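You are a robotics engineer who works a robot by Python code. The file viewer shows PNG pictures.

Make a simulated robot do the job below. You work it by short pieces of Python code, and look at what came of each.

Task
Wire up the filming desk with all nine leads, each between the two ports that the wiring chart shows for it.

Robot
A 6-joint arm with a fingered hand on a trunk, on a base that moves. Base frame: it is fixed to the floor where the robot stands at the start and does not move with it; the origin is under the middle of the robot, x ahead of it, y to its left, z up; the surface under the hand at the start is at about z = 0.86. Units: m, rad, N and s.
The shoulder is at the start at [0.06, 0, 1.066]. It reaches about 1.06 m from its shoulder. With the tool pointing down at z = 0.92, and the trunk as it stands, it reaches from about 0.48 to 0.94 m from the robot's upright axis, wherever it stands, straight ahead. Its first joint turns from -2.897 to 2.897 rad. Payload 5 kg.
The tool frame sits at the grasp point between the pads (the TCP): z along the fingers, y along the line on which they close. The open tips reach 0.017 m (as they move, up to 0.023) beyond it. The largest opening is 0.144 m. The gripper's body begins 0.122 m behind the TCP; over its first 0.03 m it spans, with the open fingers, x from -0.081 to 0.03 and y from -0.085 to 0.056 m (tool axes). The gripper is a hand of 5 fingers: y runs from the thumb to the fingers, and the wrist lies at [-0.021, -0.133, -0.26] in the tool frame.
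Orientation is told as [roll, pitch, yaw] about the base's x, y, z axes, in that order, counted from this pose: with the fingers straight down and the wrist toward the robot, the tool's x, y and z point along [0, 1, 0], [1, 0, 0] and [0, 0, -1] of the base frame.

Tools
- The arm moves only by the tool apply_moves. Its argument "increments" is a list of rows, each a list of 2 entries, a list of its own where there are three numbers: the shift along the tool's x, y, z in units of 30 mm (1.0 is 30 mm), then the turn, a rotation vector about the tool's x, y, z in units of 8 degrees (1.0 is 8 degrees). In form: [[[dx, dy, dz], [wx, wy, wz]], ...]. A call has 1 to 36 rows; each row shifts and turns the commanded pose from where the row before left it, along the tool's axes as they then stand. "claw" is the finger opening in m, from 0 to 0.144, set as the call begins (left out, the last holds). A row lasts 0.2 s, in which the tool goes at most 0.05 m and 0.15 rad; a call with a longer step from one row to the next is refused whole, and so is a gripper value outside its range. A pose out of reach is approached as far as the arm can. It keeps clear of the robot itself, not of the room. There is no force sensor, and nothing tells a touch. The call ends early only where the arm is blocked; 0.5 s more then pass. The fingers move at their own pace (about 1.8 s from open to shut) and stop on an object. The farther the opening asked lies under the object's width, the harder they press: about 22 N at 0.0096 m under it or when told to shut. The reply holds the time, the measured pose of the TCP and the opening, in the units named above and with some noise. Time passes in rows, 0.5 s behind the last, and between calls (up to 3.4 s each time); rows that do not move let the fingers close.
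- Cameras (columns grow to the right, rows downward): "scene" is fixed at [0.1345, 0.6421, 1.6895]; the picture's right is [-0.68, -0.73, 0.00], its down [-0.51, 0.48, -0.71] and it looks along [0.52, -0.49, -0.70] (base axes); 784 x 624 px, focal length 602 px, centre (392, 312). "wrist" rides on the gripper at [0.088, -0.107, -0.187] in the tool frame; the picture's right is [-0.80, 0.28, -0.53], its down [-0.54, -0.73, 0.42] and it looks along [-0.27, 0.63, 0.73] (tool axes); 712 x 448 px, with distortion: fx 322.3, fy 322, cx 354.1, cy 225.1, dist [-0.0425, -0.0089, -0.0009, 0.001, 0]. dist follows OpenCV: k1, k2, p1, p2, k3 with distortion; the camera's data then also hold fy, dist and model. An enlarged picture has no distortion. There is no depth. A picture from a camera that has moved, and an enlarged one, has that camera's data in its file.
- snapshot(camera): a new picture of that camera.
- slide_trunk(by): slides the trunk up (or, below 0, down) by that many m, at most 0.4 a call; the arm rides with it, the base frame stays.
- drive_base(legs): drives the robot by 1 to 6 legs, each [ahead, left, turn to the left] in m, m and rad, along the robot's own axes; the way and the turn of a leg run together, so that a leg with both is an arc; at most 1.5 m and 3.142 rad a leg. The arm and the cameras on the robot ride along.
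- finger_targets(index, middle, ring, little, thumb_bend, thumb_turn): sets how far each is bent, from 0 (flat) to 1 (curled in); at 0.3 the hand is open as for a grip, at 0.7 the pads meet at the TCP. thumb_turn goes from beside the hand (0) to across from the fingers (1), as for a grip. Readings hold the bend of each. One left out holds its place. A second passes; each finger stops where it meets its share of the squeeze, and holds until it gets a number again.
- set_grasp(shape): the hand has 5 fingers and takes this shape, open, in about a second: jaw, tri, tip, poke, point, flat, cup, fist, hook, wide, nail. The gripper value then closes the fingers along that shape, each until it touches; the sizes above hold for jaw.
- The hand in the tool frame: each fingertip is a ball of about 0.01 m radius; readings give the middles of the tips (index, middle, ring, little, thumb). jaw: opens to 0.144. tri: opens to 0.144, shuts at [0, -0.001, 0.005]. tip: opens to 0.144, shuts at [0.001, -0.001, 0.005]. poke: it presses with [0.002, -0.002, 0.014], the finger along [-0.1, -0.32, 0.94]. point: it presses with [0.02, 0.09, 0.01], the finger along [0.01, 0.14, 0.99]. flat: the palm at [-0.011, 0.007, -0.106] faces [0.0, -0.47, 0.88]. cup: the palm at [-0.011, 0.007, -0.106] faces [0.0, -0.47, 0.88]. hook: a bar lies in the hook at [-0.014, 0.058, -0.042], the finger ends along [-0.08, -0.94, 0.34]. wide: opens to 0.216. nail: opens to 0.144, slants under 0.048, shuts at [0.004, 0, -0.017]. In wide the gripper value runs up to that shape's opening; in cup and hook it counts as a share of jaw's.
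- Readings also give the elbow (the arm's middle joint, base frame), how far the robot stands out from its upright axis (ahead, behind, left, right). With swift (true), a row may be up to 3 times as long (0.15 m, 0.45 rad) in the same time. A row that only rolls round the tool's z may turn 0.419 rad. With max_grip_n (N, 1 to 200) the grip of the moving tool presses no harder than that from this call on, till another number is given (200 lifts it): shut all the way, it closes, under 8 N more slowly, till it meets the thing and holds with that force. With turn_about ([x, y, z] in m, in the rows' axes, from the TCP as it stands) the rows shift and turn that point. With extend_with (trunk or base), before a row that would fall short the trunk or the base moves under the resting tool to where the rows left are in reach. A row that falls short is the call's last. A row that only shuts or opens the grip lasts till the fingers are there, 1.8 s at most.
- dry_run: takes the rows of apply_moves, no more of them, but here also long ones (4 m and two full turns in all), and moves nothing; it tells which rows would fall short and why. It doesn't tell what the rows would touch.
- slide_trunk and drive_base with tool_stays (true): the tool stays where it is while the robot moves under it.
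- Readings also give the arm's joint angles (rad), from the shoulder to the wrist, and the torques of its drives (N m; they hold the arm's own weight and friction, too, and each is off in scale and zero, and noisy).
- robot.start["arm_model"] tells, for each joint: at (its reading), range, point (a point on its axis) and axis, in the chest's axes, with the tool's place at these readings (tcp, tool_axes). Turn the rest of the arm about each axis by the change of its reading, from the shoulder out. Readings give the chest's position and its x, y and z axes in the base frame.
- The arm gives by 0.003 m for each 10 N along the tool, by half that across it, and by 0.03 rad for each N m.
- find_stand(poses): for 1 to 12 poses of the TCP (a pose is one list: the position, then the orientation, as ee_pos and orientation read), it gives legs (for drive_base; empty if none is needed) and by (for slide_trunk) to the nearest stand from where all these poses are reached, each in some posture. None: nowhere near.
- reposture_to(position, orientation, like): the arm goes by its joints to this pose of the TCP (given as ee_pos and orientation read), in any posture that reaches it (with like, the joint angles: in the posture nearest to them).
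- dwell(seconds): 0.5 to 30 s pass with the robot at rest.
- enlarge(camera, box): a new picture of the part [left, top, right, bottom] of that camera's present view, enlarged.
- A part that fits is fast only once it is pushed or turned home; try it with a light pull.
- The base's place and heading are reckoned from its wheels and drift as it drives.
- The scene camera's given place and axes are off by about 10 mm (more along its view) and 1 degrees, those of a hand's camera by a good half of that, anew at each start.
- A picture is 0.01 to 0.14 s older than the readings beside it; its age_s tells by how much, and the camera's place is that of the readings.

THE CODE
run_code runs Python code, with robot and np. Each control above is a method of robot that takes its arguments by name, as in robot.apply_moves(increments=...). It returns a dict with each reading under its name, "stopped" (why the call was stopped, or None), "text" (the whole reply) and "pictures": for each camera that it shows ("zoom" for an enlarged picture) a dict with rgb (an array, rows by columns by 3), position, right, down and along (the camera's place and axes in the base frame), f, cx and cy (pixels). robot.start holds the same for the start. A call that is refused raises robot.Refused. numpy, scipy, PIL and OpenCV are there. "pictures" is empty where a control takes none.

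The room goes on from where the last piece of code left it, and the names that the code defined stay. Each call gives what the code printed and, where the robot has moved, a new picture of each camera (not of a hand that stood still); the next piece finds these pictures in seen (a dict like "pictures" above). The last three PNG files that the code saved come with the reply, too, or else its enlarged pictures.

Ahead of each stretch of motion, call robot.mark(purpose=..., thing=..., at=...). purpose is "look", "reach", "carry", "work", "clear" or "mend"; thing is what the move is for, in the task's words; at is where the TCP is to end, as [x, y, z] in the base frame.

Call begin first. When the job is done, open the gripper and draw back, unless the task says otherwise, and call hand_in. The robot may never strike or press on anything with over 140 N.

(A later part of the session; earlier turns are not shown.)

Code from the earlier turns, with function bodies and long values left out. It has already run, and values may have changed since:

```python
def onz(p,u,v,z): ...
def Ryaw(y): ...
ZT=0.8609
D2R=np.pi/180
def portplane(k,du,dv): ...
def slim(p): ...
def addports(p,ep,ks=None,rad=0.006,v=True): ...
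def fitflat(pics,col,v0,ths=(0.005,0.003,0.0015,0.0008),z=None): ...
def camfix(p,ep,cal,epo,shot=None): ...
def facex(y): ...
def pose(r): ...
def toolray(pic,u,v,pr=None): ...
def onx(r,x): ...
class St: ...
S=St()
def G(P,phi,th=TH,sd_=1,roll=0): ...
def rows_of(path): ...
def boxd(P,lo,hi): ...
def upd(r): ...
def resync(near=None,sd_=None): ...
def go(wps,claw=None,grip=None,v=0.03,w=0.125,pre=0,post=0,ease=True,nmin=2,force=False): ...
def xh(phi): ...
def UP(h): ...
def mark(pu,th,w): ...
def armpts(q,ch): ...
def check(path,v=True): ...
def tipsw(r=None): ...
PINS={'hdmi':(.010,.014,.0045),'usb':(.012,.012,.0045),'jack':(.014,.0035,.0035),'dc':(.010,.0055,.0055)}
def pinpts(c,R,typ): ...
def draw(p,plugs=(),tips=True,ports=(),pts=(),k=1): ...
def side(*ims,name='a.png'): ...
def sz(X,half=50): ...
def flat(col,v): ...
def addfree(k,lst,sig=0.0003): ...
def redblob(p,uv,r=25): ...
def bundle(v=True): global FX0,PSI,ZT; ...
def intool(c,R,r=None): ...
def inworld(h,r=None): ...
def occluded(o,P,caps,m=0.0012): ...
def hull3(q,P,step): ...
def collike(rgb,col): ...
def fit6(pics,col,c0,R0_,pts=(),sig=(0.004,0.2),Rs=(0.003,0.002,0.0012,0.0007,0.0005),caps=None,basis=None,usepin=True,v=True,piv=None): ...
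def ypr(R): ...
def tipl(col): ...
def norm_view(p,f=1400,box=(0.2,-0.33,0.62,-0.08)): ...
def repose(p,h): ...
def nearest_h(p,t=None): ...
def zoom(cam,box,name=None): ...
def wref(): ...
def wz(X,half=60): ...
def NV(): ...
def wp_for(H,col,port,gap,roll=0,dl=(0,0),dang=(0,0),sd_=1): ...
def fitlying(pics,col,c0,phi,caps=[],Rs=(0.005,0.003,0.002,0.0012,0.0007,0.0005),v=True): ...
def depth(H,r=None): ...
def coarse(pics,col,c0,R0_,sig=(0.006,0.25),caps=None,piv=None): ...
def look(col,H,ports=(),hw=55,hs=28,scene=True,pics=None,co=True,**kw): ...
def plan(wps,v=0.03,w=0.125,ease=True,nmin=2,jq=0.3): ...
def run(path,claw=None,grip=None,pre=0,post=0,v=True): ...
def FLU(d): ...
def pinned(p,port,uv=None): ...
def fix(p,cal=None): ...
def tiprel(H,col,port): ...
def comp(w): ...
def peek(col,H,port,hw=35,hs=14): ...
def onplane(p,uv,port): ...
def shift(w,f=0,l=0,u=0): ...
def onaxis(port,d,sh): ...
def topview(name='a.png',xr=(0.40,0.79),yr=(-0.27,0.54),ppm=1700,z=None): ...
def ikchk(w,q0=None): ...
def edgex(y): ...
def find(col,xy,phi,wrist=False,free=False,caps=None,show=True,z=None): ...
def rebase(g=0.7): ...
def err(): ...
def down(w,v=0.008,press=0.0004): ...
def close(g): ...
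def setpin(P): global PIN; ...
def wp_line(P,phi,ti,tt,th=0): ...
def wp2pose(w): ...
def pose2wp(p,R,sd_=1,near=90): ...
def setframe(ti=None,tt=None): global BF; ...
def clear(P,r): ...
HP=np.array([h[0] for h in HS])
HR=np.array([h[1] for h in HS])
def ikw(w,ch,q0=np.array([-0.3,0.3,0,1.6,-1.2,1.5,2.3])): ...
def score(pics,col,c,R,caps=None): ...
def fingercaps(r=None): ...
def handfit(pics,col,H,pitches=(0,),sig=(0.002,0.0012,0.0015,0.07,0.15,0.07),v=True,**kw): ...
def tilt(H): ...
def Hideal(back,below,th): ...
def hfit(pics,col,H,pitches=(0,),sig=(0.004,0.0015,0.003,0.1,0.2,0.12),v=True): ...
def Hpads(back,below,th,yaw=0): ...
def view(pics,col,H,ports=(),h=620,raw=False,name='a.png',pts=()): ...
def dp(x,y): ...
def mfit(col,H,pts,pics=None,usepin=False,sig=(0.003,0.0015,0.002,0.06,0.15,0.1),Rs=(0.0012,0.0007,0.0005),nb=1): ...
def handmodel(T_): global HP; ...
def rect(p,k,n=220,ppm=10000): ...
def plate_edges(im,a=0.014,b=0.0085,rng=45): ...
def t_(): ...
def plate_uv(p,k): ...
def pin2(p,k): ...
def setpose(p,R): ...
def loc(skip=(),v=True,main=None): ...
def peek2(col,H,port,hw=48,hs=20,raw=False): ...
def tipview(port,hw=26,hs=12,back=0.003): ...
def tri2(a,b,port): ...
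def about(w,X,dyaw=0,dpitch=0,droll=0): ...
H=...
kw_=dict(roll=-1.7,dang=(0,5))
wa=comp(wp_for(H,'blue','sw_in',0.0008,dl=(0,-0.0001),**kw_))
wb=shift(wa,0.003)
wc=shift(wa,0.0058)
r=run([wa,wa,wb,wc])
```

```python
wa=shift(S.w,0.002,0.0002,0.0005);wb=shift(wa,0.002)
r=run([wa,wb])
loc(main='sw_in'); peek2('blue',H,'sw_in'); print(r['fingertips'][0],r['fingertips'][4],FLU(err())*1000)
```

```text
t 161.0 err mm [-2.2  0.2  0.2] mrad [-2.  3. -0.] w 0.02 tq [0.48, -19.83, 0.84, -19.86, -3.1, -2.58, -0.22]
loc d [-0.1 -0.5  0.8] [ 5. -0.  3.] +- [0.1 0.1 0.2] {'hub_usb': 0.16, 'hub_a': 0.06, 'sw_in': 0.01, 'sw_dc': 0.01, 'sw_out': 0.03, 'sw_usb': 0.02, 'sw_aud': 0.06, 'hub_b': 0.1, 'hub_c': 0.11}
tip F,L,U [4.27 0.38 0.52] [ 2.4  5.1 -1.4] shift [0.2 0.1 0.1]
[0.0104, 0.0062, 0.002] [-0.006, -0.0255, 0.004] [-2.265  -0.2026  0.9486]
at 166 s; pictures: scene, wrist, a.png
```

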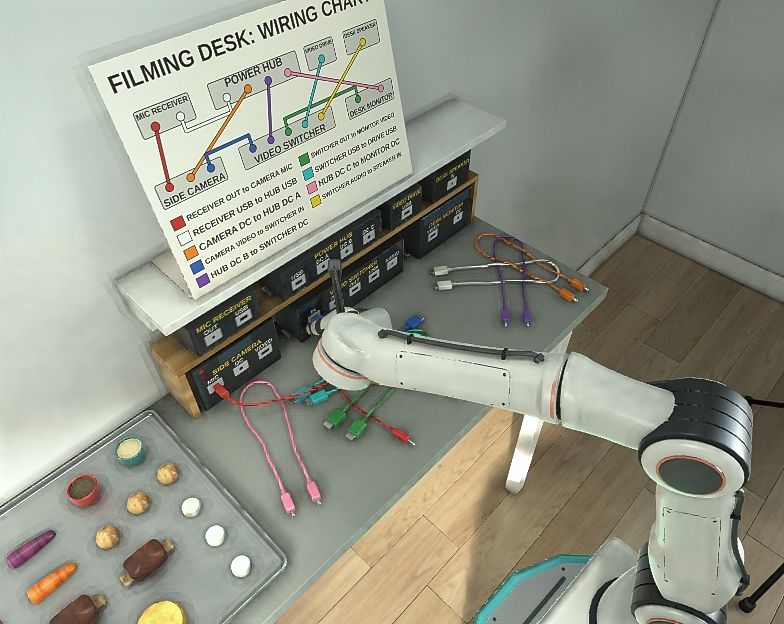

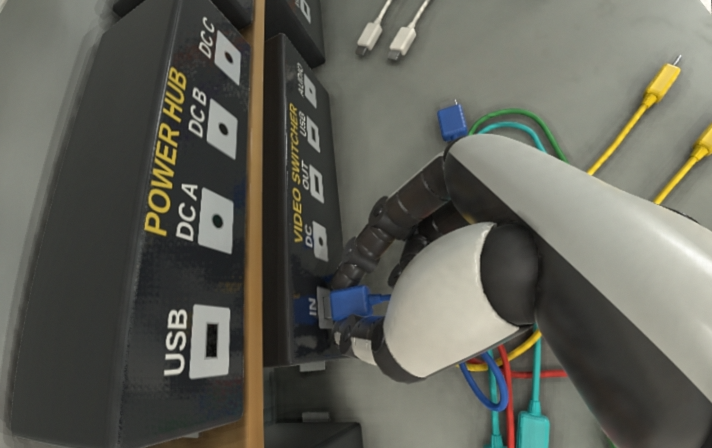

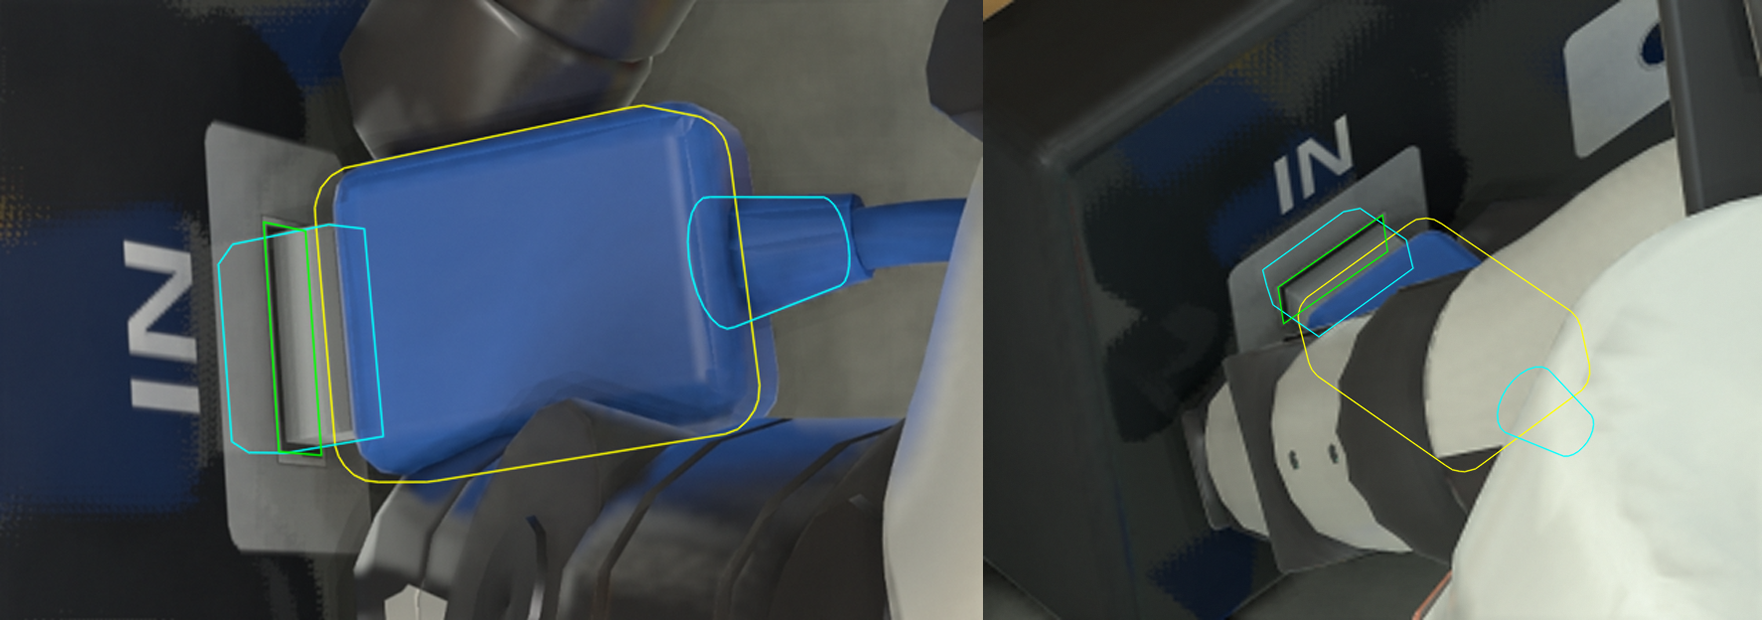

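```python
E_=np.array([edgex(0.205)+0.027,0.205,ZT+0.0125])
w1=shift(S.w,-0.012,0,0.001); w2=shift(S.w,-0.04,0,0.035);w2[4]=52;w2[6]=2
w3=G([0.53,0.215,ZT+0.075],-42,47); w4=G(E_+UP(0.012),-55,45); w5=G(E_,-55,45)
path=plan([w1,w2,w3,w4,w5],v=0.035);check(path[1:]);print(np.round(path,3))
mark('mend','blue lead',w5)
r=run(path)
print(r['fingertips'][0],r['fingertips'][4],(tipsw()[[0,4],2]-ZT).round(4))
c_,R_=inworld(H);view([wz(c_,70),sz(c_,40)],'blue',H)
```

```text
rows 11 clear rack/shelf/chart/table [0.025 0.088 0.095 0.009] [(0, 1), (0, 18), (0, 18), (10, 2)] lim 0.11 q6 1.36 dq 0.15 err 0.0000 [-0.64 -0.1   1.94 -1.28  2.16  2.89]
[[  0.725   0.253   0.909 -12.136  54.81    1.      3.779]
 [  0.707   0.252   0.937 -12.136  52.61    1.      2.345]
 [  0.676   0.249   0.941 -13.798  50.818   1.      1.424]
 [  0.645   0.242   0.94  -18.644  49.764   1.      0.886]
 [  0.613   0.234   0.94  -24.803  48.954   1.      0.492]
 [  0.582   0.226   0.939 -31.497  48.241   1.      0.208]
 [  0.55    0.219   0.937 -38.151  47.52    1.      0.036]
 [  0.518   0.213   0.934 -44.029  46.68    1.      0.   ]
 [  0.488   0.209   0.922 -49.289  45.869   1.      0.   ]
 [  0.462   0.206   0.902 -53.788  45.183   1.      0.   ]
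 [  0.455   0.205   0.882 -55.     45.      1.      0.   ]
 [  0.455   0.205   0.874 -55.     45.      1.      0.   ]]
t 169.5 err mm [ 1.7 -0.5  2. ] mrad [-7. -9. -5.] w 0.02 tq [-1.03, -8.76, 0.75, -13.06, 0.53, -0.01, -0.77]
[0.0101, 0.0076, 0.0032] [-0.005, -0.0252, 0.0052] [0.0092 0.0107]
at 171 s; pictures: scene, wrist, a.png
```

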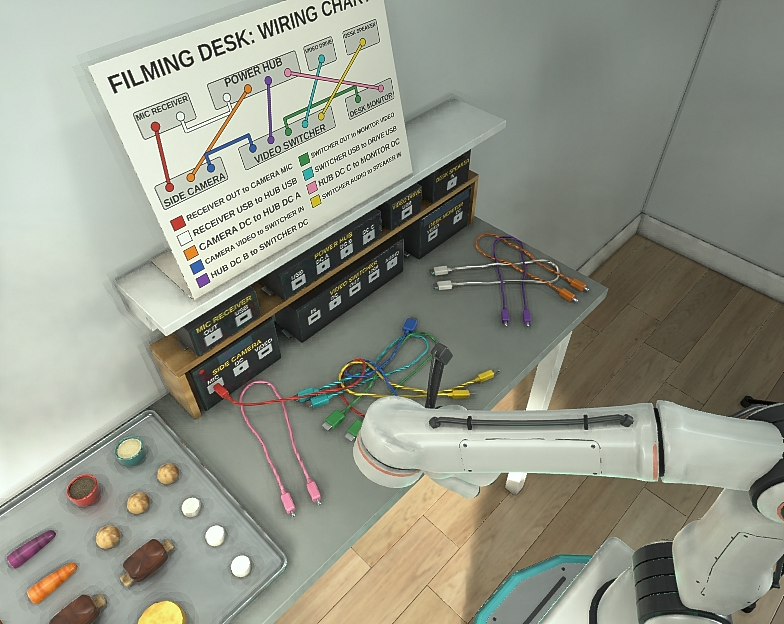

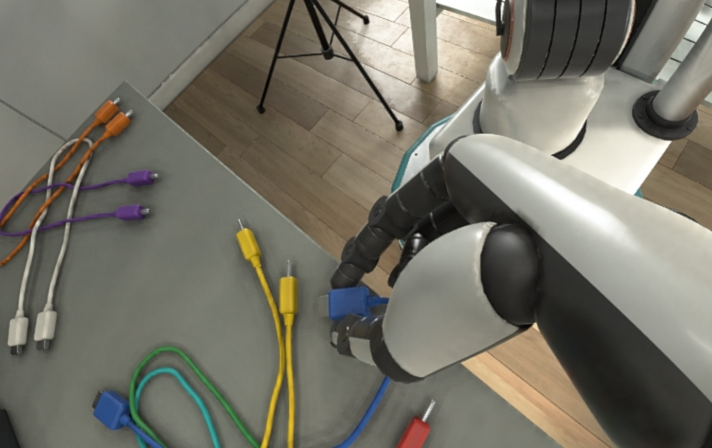

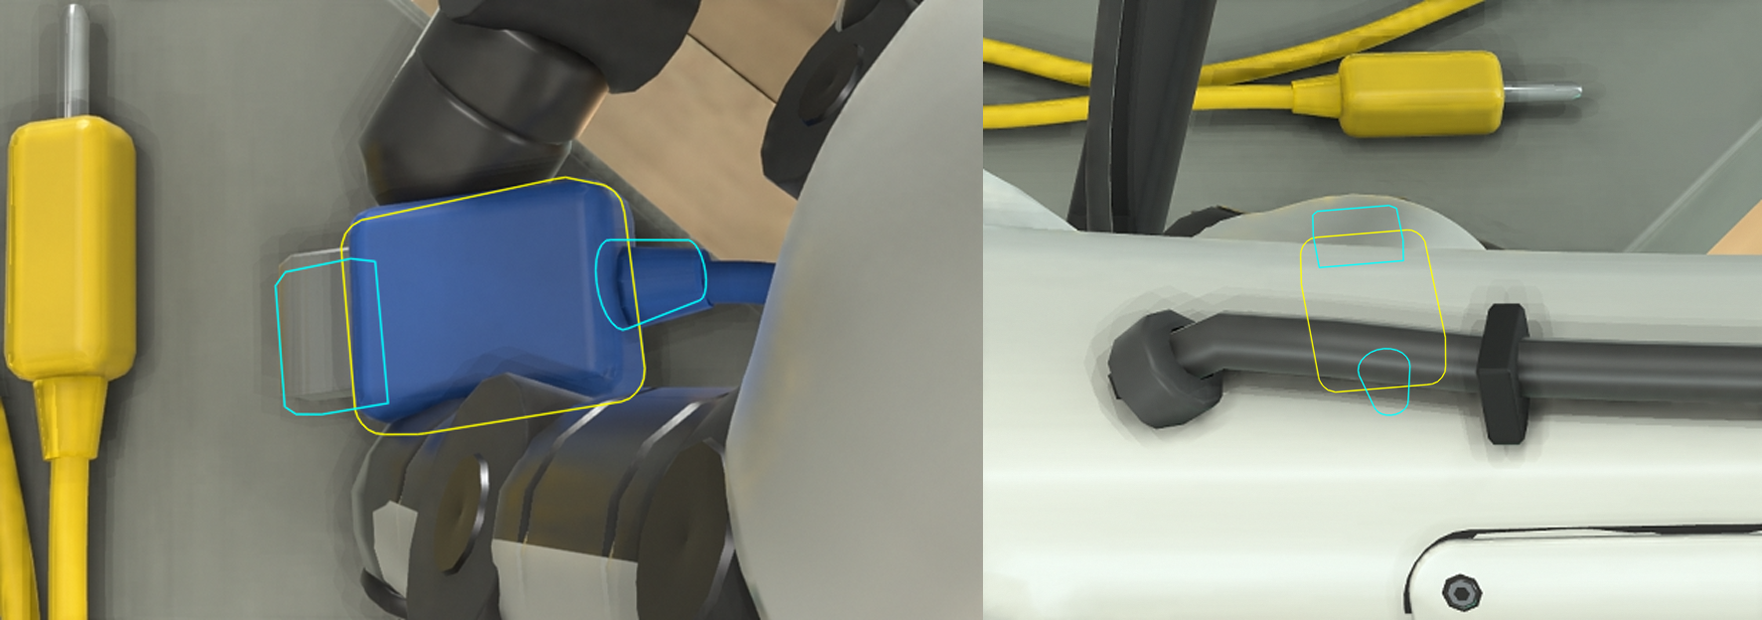

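```python
r=robot.finger_targets(index=0.735,thumb_bend=0.5);upd(r)
print(r['t'],r['fingertips'][0],r['fingertips'][4],r['bend'],(tipsw()[[0,4],2]-ZT).round(4))
c_,R_=inworld(H);view([wz(c_,85)],'blue',H,raw=True)
```

```text
175.7 [0.0071, -0.0007, -0.0004] [-0.0094, -0.0525, 0.0027] [0.73, 0.93, 0.95, 0.96, 0.53, 1.0] [0.0103 0.0175]
at 176 s; pictures: scene, wrist, a.png
```

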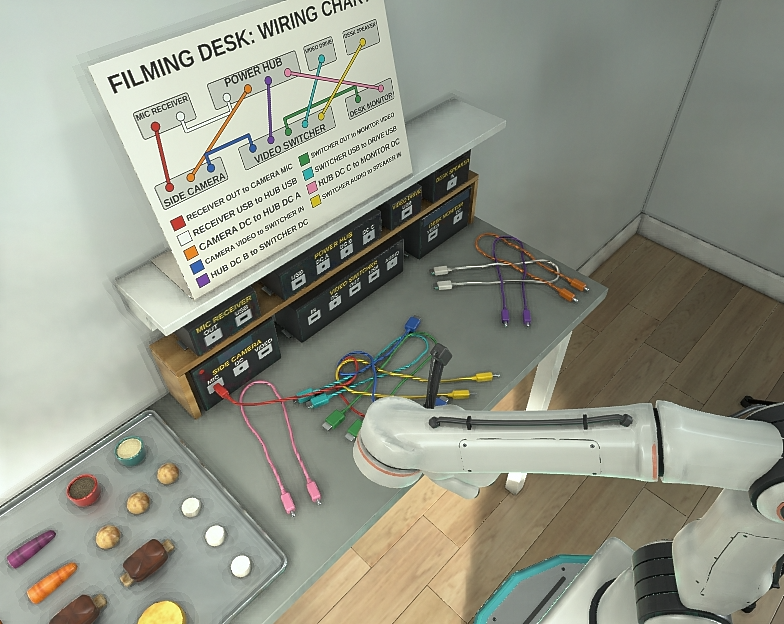

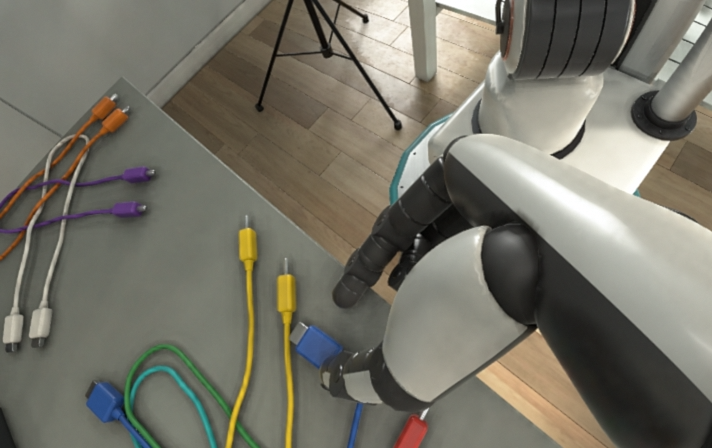

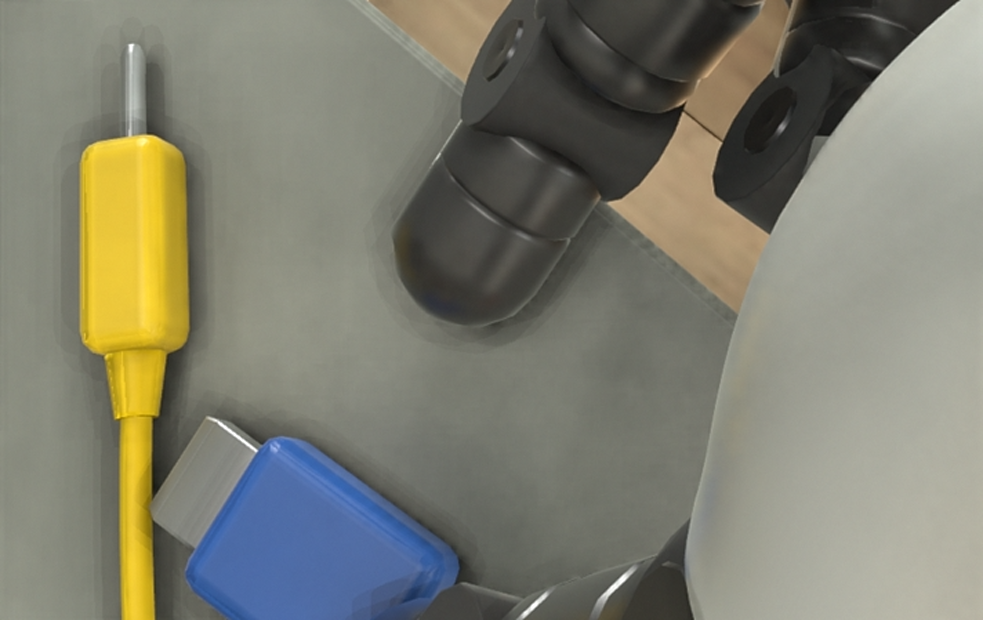

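```python
def t_():
    pw=wref();X=onz(fix(pw),319,346,ZT+0.008);X2=onz(fix(pw),297,331,ZT+0.006);ph=np.arctan2(*(X2-X)[1::-1])/D2R;print(X,ph)
    pics=[wz(X,70)];c=np.r_[X[:2],ZT+0.006];R=Ryaw(ph*D2R);sig=(0.004,0.004,0.002,0.2,0.1,0.2)
    c,R=fit6(pics,'blue',c,R,sig=sig,Rs=(0.004,0.003,0.002,0.0012,0.0007,0.0005));print(c,c[2]-ZT,ypr(R),c[0]-edgex(c[1]))
    S.cR=(c,R);view(pics+[sz(c,40)],'blue',intool(c,R));print((tipsw()[[0,4]]-c)@R*1000)
t_()
```

```text
[0.4805 0.2041 0.8692] -75.84382858547933
fit d [-0.3  1.6  0.3] [ 0.6  3.7 -2.8] +- [0.5 0.2 1.3] [2.7 1.8 0.5] n [111, 77] rms 0.06
[0.482  0.2048 0.8675] 0.006270573727991335 [-78.6   3.7   0.5] 0.054056158426612655
[[  3.8274 -42.6006   4.6835]
 [-24.0177   3.9307   9.6425]]
at 176 s; pictures: a.png
```

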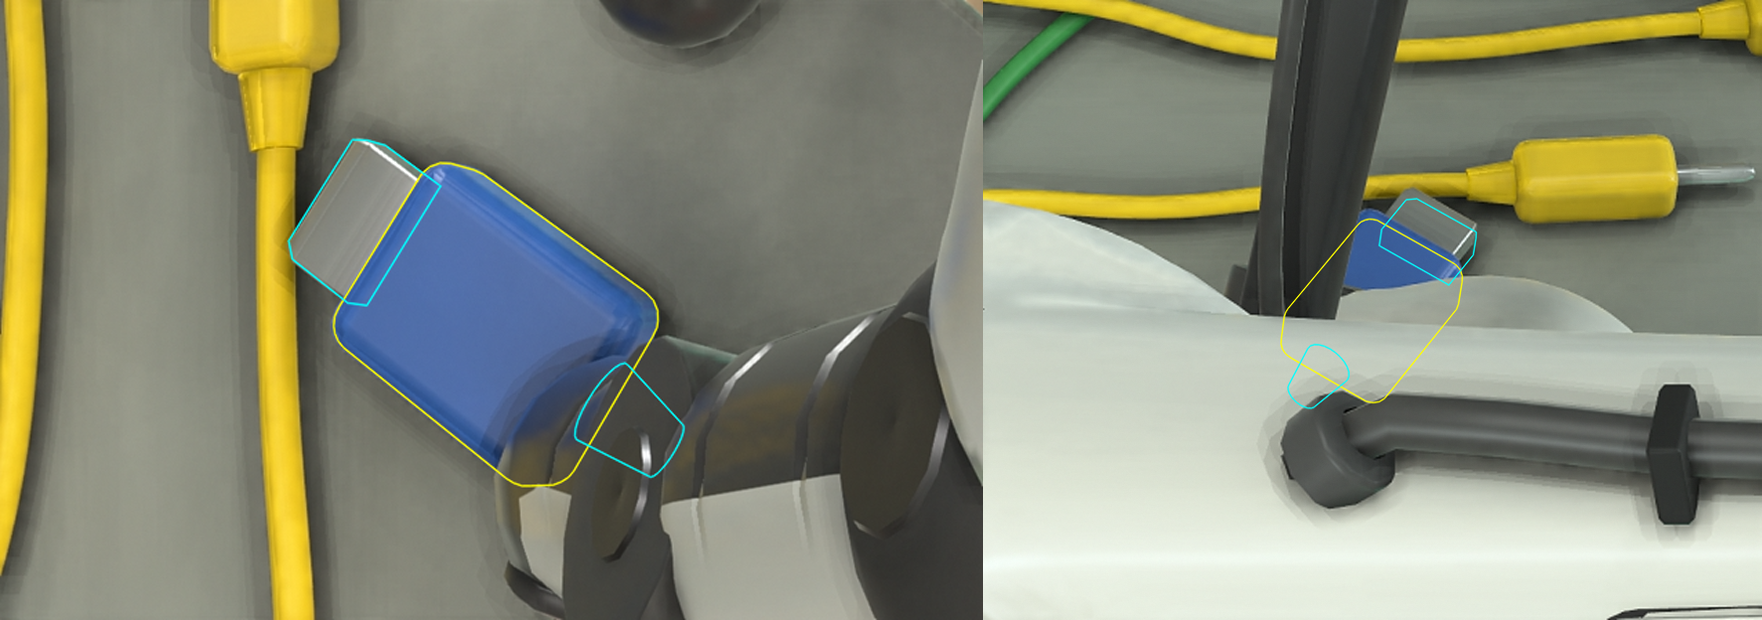

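```python
c_,R_=S.cR;ph_=ypr(R_)[0]
for th_ in(34,38,40,42,45):
    w_=G(np.r_[(c_-0.007*xh(ph_))[:2],ZT+0.011],ph_,th_);print(th_);check([w_])
    p_,Ra=wp2pose(w_);P_=p_+HP@Ra.T;print((clear(P_,HR)[:,3]*1000).round(0)[:17],(1000*(P_[[9,11,13,15],0]-edgex(P_[[9,11,13,15],1]))).round(0))
    Hh=Hideal(0.007,0.002,th_)
    for k in('sw_in','hub_usb'): check([wp_for(Hh,'blue',k,-0.010)])
```

```text
34
rows 1 clear rack/shelf/chart/table [0.19  0.146 0.153 0.006] [(0, 51), (0, 51), (0, 51), (0, 2)] lim 0.12 q6 2.39 dq 0.33 err 0.0000 [-0.46  0.12  1.62 -1.17  2.39  2.88]
[  1.   0.   6.  21.  67.  22.  61.  84. 119.  11.  20.   9.  17.   7.  18.  25.  39.] [-19. -16.  -4. -13.]
rows 1 clear rack/shelf/chart/table [0.009 0.018 0.003 0.039] [(0, 1), (0, 18), (0, 18), (0, 11)] lim 1.16 q6 1.50 dq 1.05 err 0.0000 [-0.27  0.26  1.36 -0.92  1.5   1.85]
rows 1 clear rack/shelf/chart/table [0.009 0.004 0.014 0.14 ] [(0, 1), (0, 6), (0, 7), (0, 11)] lim 0.96 q6 1.85 dq 1.29 err 0.0000 [-0.3   0.34  1.   -1.05  1.85  1.6 ]
38
rows 1 clear rack/shelf/chart/table [0.191 0.15  0.158 0.   ] [(0, 51), (0, 51), (0, 51), (0, 13)] lim 0.08 q6 2.41 dq 0.32 err 0.0000 [-0.49  0.14  1.62 -1.23  2.41  2.92]
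[  1.   0.   6.  19.  64.  21.  58.  80. 113.   9.  17.   6.  12.   0.  12.  17.  34.] [-19. -16.  -5. -13.]
rows 1 clear rack/shelf/chart/table [0.009 0.021 0.019 0.034] [(0, 1), (0, 18), (0, 18), (0, 11)] lim 1.05 q6 1.39 dq 0.94 err 0.0000 [-0.27  0.21  1.45 -0.91  1.39  1.95]
rows 1 clear rack/shelf/chart/table [0.009 0.009 0.021 0.135] [(0, 1), (0, 6), (0, 7), (0, 11)] lim 1.08 q6 1.71 dq 1.17 err 0.0000 [-0.31  0.27  1.12 -1.01  1.71  1.73]
40
rows 1 clear rack/shelf/chart/table [ 0.192  0.152  0.161 -0.003] [(0, 51), (0, 51), (0, 51), (0, 13)] lim 0.07 q6 2.42 dq 0.32 err 0.0000 [-0.51  0.15  1.63 -1.26  2.42  2.93]
[  1.   0.   5.  18.  62.  20.  56.  78. 109.   8.  15.   5.  10.  -3.   9.  14.  32.] [-19. -16.  -5. -13.]
rows 1 clear rack/shelf/chart/table [0.009 0.025 0.027 0.031] [(0, 1), (0, 18), (0, 18), (0, 11)] lim 1.00 q6 1.33 dq 0.89 err 0.0000 [-0.28  0.18  1.49 -0.91  1.33  2.01]
rows 1 clear rack/shelf/chart/table [0.009 0.011 0.025 0.132] [(0, 1), (0, 6), (0, 7), (0, 11)] lim 1.14 q6 1.65 dq 1.11 err 0.0000 [-0.32  0.24  1.17 -1.    1.65  1.78]
42
rows 1 clear rack/shelf/chart/table [ 0.194  0.154  0.164 -0.005] [(0, 51), (0, 51), (0, 51), (0, 13)] lim 0.05 q6 2.43 dq 0.31 err 0.0000 [-0.52  0.15  1.63 -1.29  2.43  2.95]
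[  1.   0.   5.  17.  60.  20.  55.  76. 106.   7.  14.   4.   8.  -5.   6.  10.  30.] [-19. -16.  -5. -13.]
rows 1 clear rack/shelf/chart/table [0.009 0.03  0.034 0.029] [(0, 1), (0, 18), (0, 18), (0, 11)] lim 0.94 q6 1.28 dq 0.87 err 0.0000 [-0.28  0.16  1.53 -0.92  1.28  2.06]
rows 1 clear rack/shelf/chart/table [0.009 0.014 0.029 0.13 ] [(0, 1), (0, 6), (0, 7), (0, 11)] lim 1.16 q6 1.58 dq 1.05 err 0.0000 [-0.32  0.21  1.23 -0.99  1.58  1.84]
45
rows 1 clear rack/shelf/chart/table [ 0.195  0.158  0.167 -0.009] [(0, 51), (0, 51), (0, 35), (0, 13)] lim 0.03 q6 2.45 dq 0.30 err 0.0000 [-0.54  0.17  1.64 -1.33  2.45  2.97]
[  1.   0.   5.  16.  57.  19.  53.  72. 100.   6.  12.   3.   4.  -9.   1.   5.  26.] [-19. -16.  -4. -14.]
rows 1 clear rack/shelf/chart/table [0.009 0.038 0.046 0.025] [(0, 1), (0, 18), (0, 18), (0, 11)] lim 0.86 q6 1.20 dq 0.95 err 0.0000 [-0.29  0.13  1.59 -0.93  1.2   2.14]
rows 1 clear rack/shelf/chart/table [0.009 0.018 0.034 0.126] [(0, 1), (0, 6), (0, 7), (0, 11)] lim 1.08 q6 1.49 dq 0.97 err 0.0000 [-0.33  0.17  1.3  -0.98  1.49  1.93]
at 176 s; pictures: none, as the robot has not moved
```

```python
w1=S.w.copy();w1[:3]+=UP(0.016)
wh=G(np.r_[(c_-0.007*xh(ph_))[:2],ZT+0.034],ph_,38)
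mark('reach','blue lead',G(np.r_[(c_-0.007*xh(ph_))[:2],ZT+0.011],ph_,38))
r=go([w1,wh],grip=10,force=True)
print(r['fingertips'],r['bend'])
r=robot.finger_targets(index=0.74,middle=1.0,ring=1.0,little=1.0,thumb_bend=0.5);upd(r)
print(r['t'],r['fingertips'],r['bend'])
def wfind(col,c,R,half=60,free=False,show=True):
    pics=[wz(c,half)];sig=(0.004,0.004,0.002,0.2,0.1,0.2) if free else (0.004,0.004,0.0015,0.02,0.02,0.2)
    c,R=coarse(pics,col,c,R,sig=sig)
    c,R=fit6(pics,col,c,R,sig=sig,Rs=(0.002,0.0012,0.0007,0.0005));print(col,c,'h %.1f'%(1000*(c[2]-ZT)),ypr(R))
    S.cR=(c,R);print('tips in plug frame',((tipsw()[[0,4]]-c)@R*1000).round(1).tolist())
    if show: view(pics+[sz(c,40)],col,intool(c,R))
    return c,R
c_,R_=wfind('blue',c_,Ryaw(ph_*D2R))
```

```text
rows 6 clear rack/shelf/chart/table [0.193 0.148 0.154 0.022] [(5, 51), (5, 51), (5, 51), (0, 2)] lim 0.16 q6 2.21 dq 0.09 err 0.0000 [-0.49  0.13  1.57 -1.31  2.51  2.82]
t 177.6 err mm [ 2.  -0.4  0.6] mrad [-2.  0. -3.] w 0.0323 tq [0.06, -17.97, 0.61, -14.9, -1.11, 0.06, -0.25]
[[0.0057, -0.0022, 0.0001], [-0.0121, -0.005, -0.0667], [-0.0349, -0.0099, -0.0792], [-0.0528, -0.0121, -0.0882], [-0.007, -0.0483, 0.0035]] [0.73, 0.93, 0.95, 0.96, 0.54, 1.0]
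178.8 [[0.0073, -0.0002, -0.0003], [-0.0136, -0.0072, -0.0762], [-0.0347, -0.0121, -0.0872], [-0.0515, -0.0134, -0.0944], [-0.007, -0.0483, 0.0035]] [0.73, 0.97, 0.99, 1.0, 0.53, 1.0]
fit d [0.  0.1 0.3] [ 0.5  0.2 -0.1] +- [0.3 0.1 1.1] [1.  1.1 0.4] n [107, 82] rms 0.11
blue [0.482  0.2049 0.8684] h 7.2 [-80.3   0.2   0.7]
tips in plug frame [[-4.9, -18.2, 25.8], [-10.5, 31.4, 32.4]]
at 179 s; pictures: scene, wrist, a.png
```

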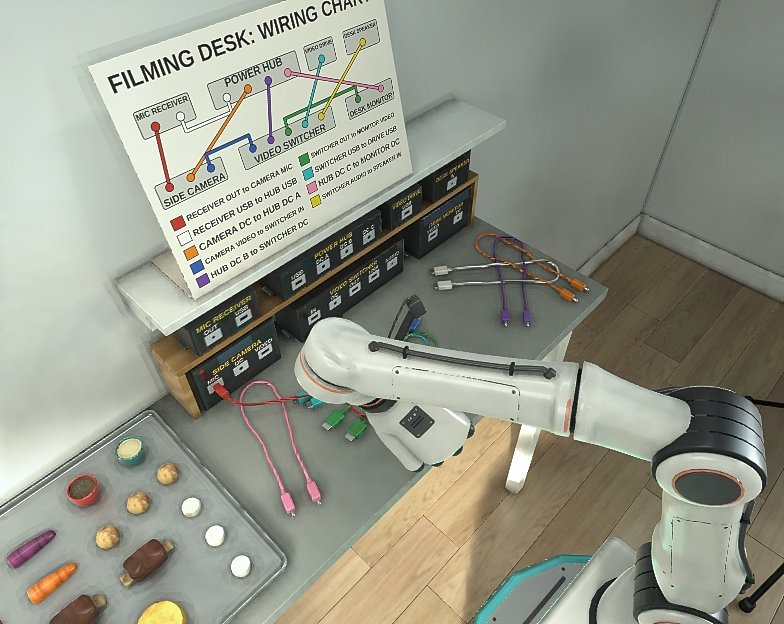

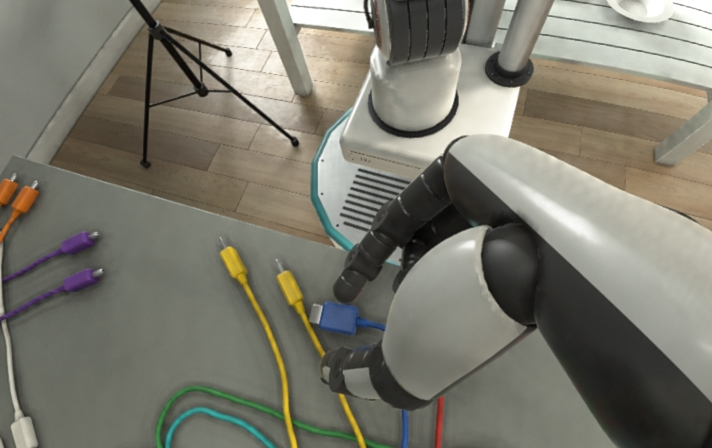

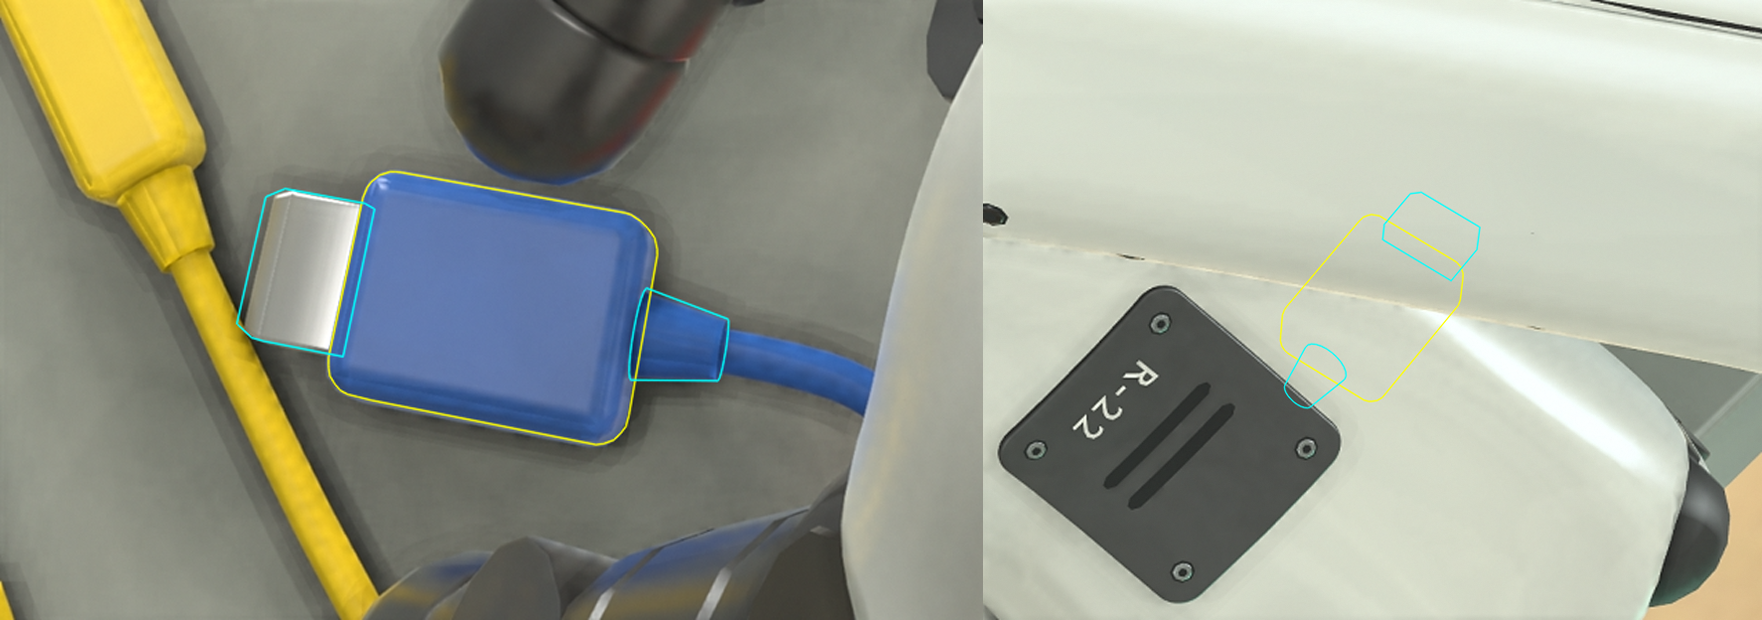

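```python
PINS['hdmi']=(0.0096,0.014,0.0045)
def frameT(ti,tt):
    setframe(ti,tt);S.w=pose2wp(S.p,S.R,1,S.w[3])
frameT([0.0078,0.0005,-0.0003],[-0.0062,-0.0365,0.0068]);print(S.w)
def grasp_wp(c,R,back,right,h,th,roll=0):
    ph=ypr(R)[0];ph+=360*round((S.w[3]-ph)/360)
    return G(np.r_[(c-back*xh(ph)+right*xh(ph-90))[:2],ZT+h],ph,th,1,roll)
wg=grasp_wp(c_,R_,0.006,0.0022,0.0108,38,0.5)
t0=np.array(S.last['joint torques'])
r=go([comp(wg)],v=0.01,force=True)
print((np.array(r['joint torques'])-t0).round(1),'tips',((tipsw()[[0,4]]-c_)@R_*1000).round(1).tolist(),(1000*(tipsw()[[0,4],2]-ZT)).round(1))
view([wz(c_,60)],'blue',intool(c_,R_))
```

```text
[  0.4798   0.212    0.8937 -74.3699  38.6071   1.       0.972 ]
rows 4 clear rack/shelf/chart/table [0.173 0.131 0.14  0.002] [(3, 51), (3, 51), (3, 51), (3, 13)] lim 0.07 q6 2.48 dq 0.04 err 0.0000 [-0.46  0.17  1.58 -1.23  2.48  2.93]
t 180.0 err mm [ 3.3  0.1 -0.4] mrad [-5. -4. -1.] w 0.033 tq [-0.01, -19.35, 1.45, -14.64, -0.84, 0.27, -0.19]
[ 0.5 -1.5  0.9  0.7  0.3  0.2  0. ] tips [[-7.9, -17.4, 4.9], [-6.8, 30.1, 8.7]] [11.9 16.3]
at 180 s; pictures: scene, wrist, a.png
```

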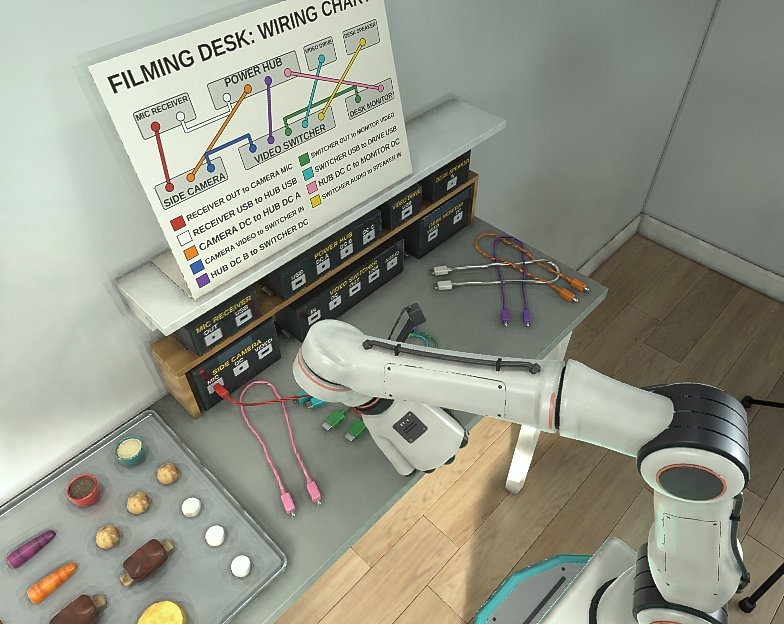

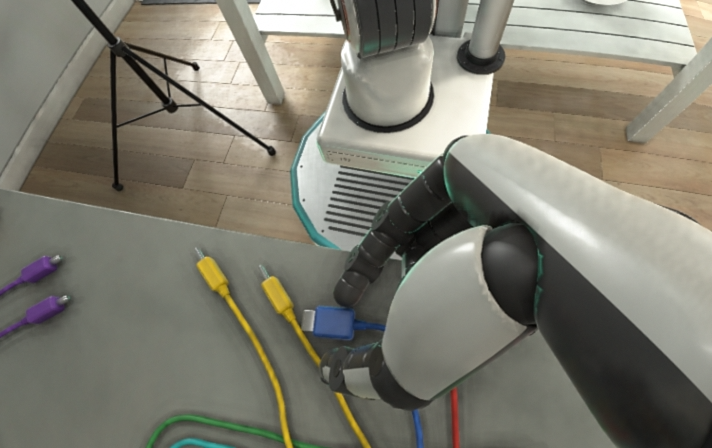

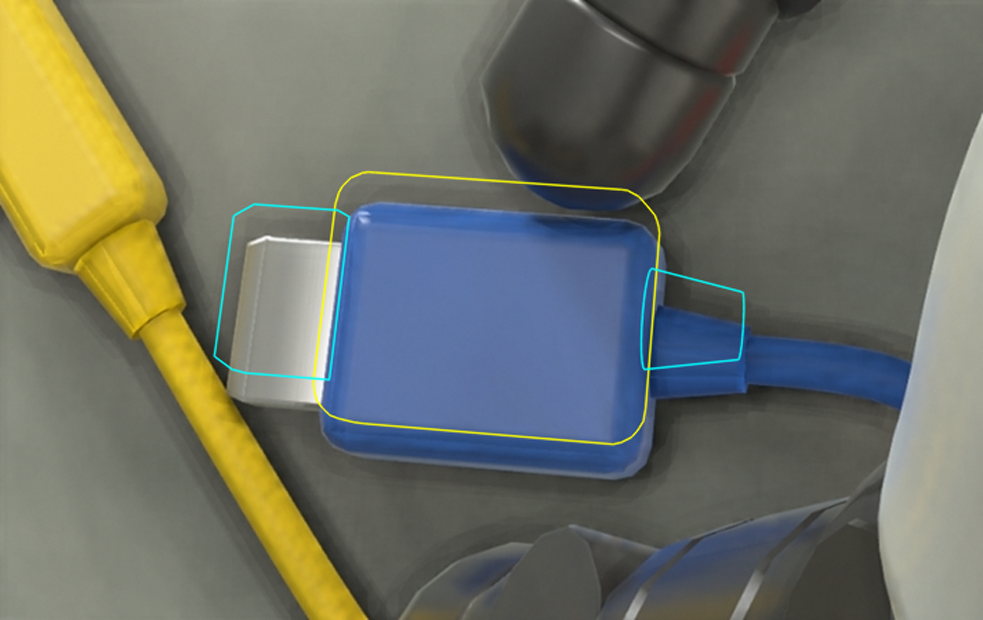

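```python
print(r['fingertips'][0],r['fingertips'][4])
r=robot.finger_targets(thumb_bend=0.7);upd(r)
print(r['t'],r['fingertips'][0],r['fingertips'][4],r['bend'],(1000*(tipsw()[[0,4],2]-ZT)).round(1),err()*1000)
c_,R_=wfind('blue',c_+0.002*xh(10),R_,free=True)
```

```text
[0.0066, -0.003, -0.0024] [-0.007, -0.0483, 0.0035]
181.4 [0.0068, -0.0003, -0.0018] [-0.006, -0.0355, 0.0067] [0.74, 1.0, 1.0, 1.0, 0.68, 1.0] [11.5 10.9] [ 2.6449 -0.3877  0.582 ]
fit d [ 0.3 -0.  -0.9] [ 1.2  3.7 -0.5] +- [0.3 0.2 1.3] [2.6 2.5 0.7] n [69, 79] rms 0.06
blue [0.4799 0.2046 0.8676] h 6.3 [-80.5   3.3   0.7]
tips in plug frame [[-7.6, -18.6, 5.0], [-6.3, 19.8, 4.0]]
at 181 s; pictures: scene, wrist, a.png
```

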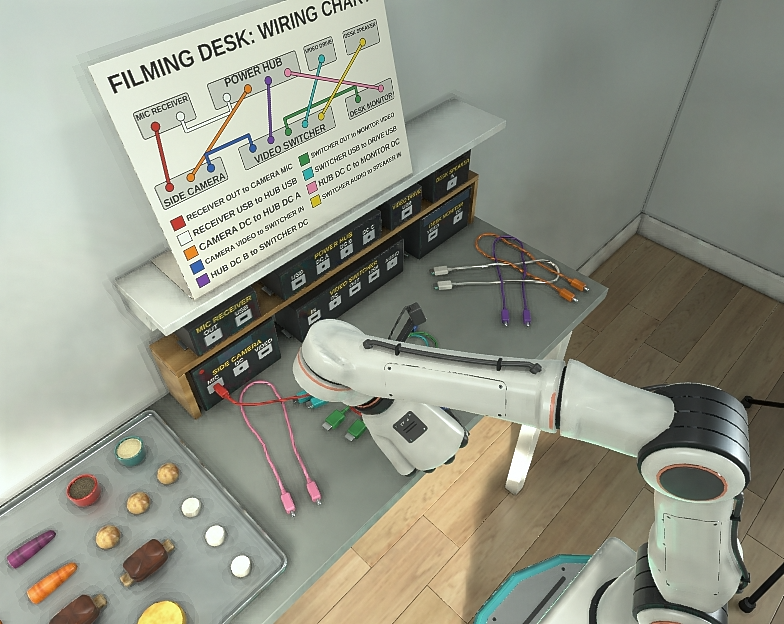

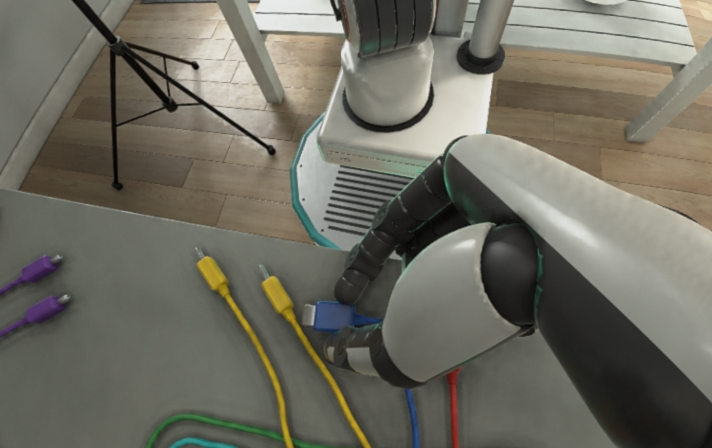

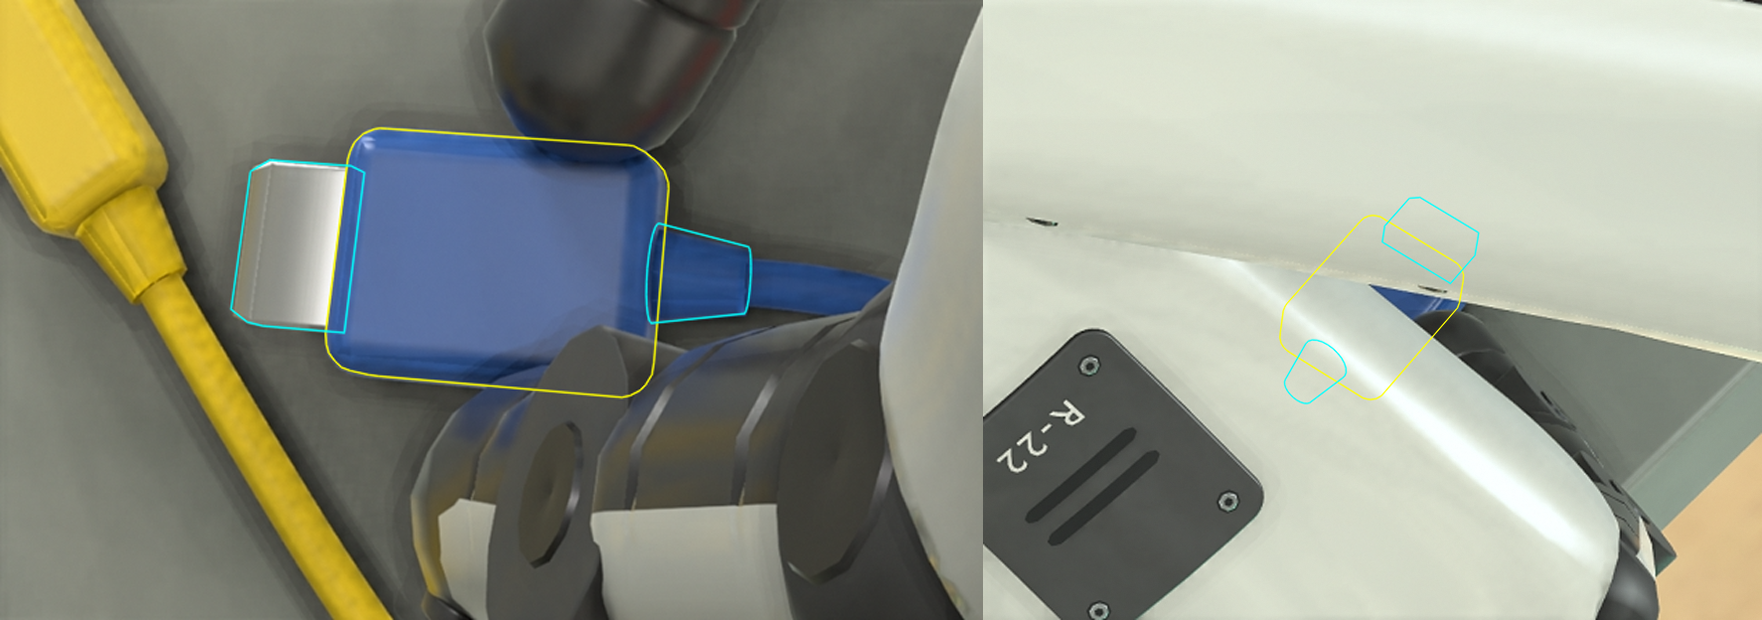

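```python
wa=S.w.copy();wa[2]-=0.002
t0=np.array(S.last['joint torques'])
r=run([wa],grip=22);print((np.array(r['joint torques'])-t0).round(1),(1000*(tipsw()[[0,4],2]-ZT)).round(1))
r=robot.finger_targets(index=0.78,thumb_bend=0.75);upd(r)
print(r['t'],r['fingertips'][0],r['fingertips'][4],r['bend'],(1000*(tipsw()[[0,4],2]-ZT)).round(1),err()*1000)
c_,R_=wfind('blue',c_,R_,free=True)
```

```text
t 182.3 err mm [3.  0.5 3.6] mrad [ -3. -12.   4.] w 0.0213 tq [0.42, -15.31, 0.4, -12.35, -0.14, 0.9, -0.43]
[ 1.   2.7 -0.7  1.5  0.3  0.3 -0.1] [13.6 11.7]
183.1 [0.007, 0.0012, -0.0015] [-0.0061, -0.0315, 0.007] [0.73, 1.0, 1.0, 1.0, 0.7, 1.0] [11.7 10.3] [ 2.7449 -0.9877  3.482 ]
fit d [ 0.2  0.  -0.2] [ 1.6  1.5 -0.2] +- [0.4 0.2 1.4] [2.7 2.4 0.7] n [64, 79] rms 0.04
blue [0.4773 0.2031 0.8676] h 6.3 [-80.6   4.1   0.6]
tips in plug frame [[-8.1, -17.1, 5.0], [-7.5, 19.1, 3.3]]
at 183 s; pictures: scene, wrist, a.png
```

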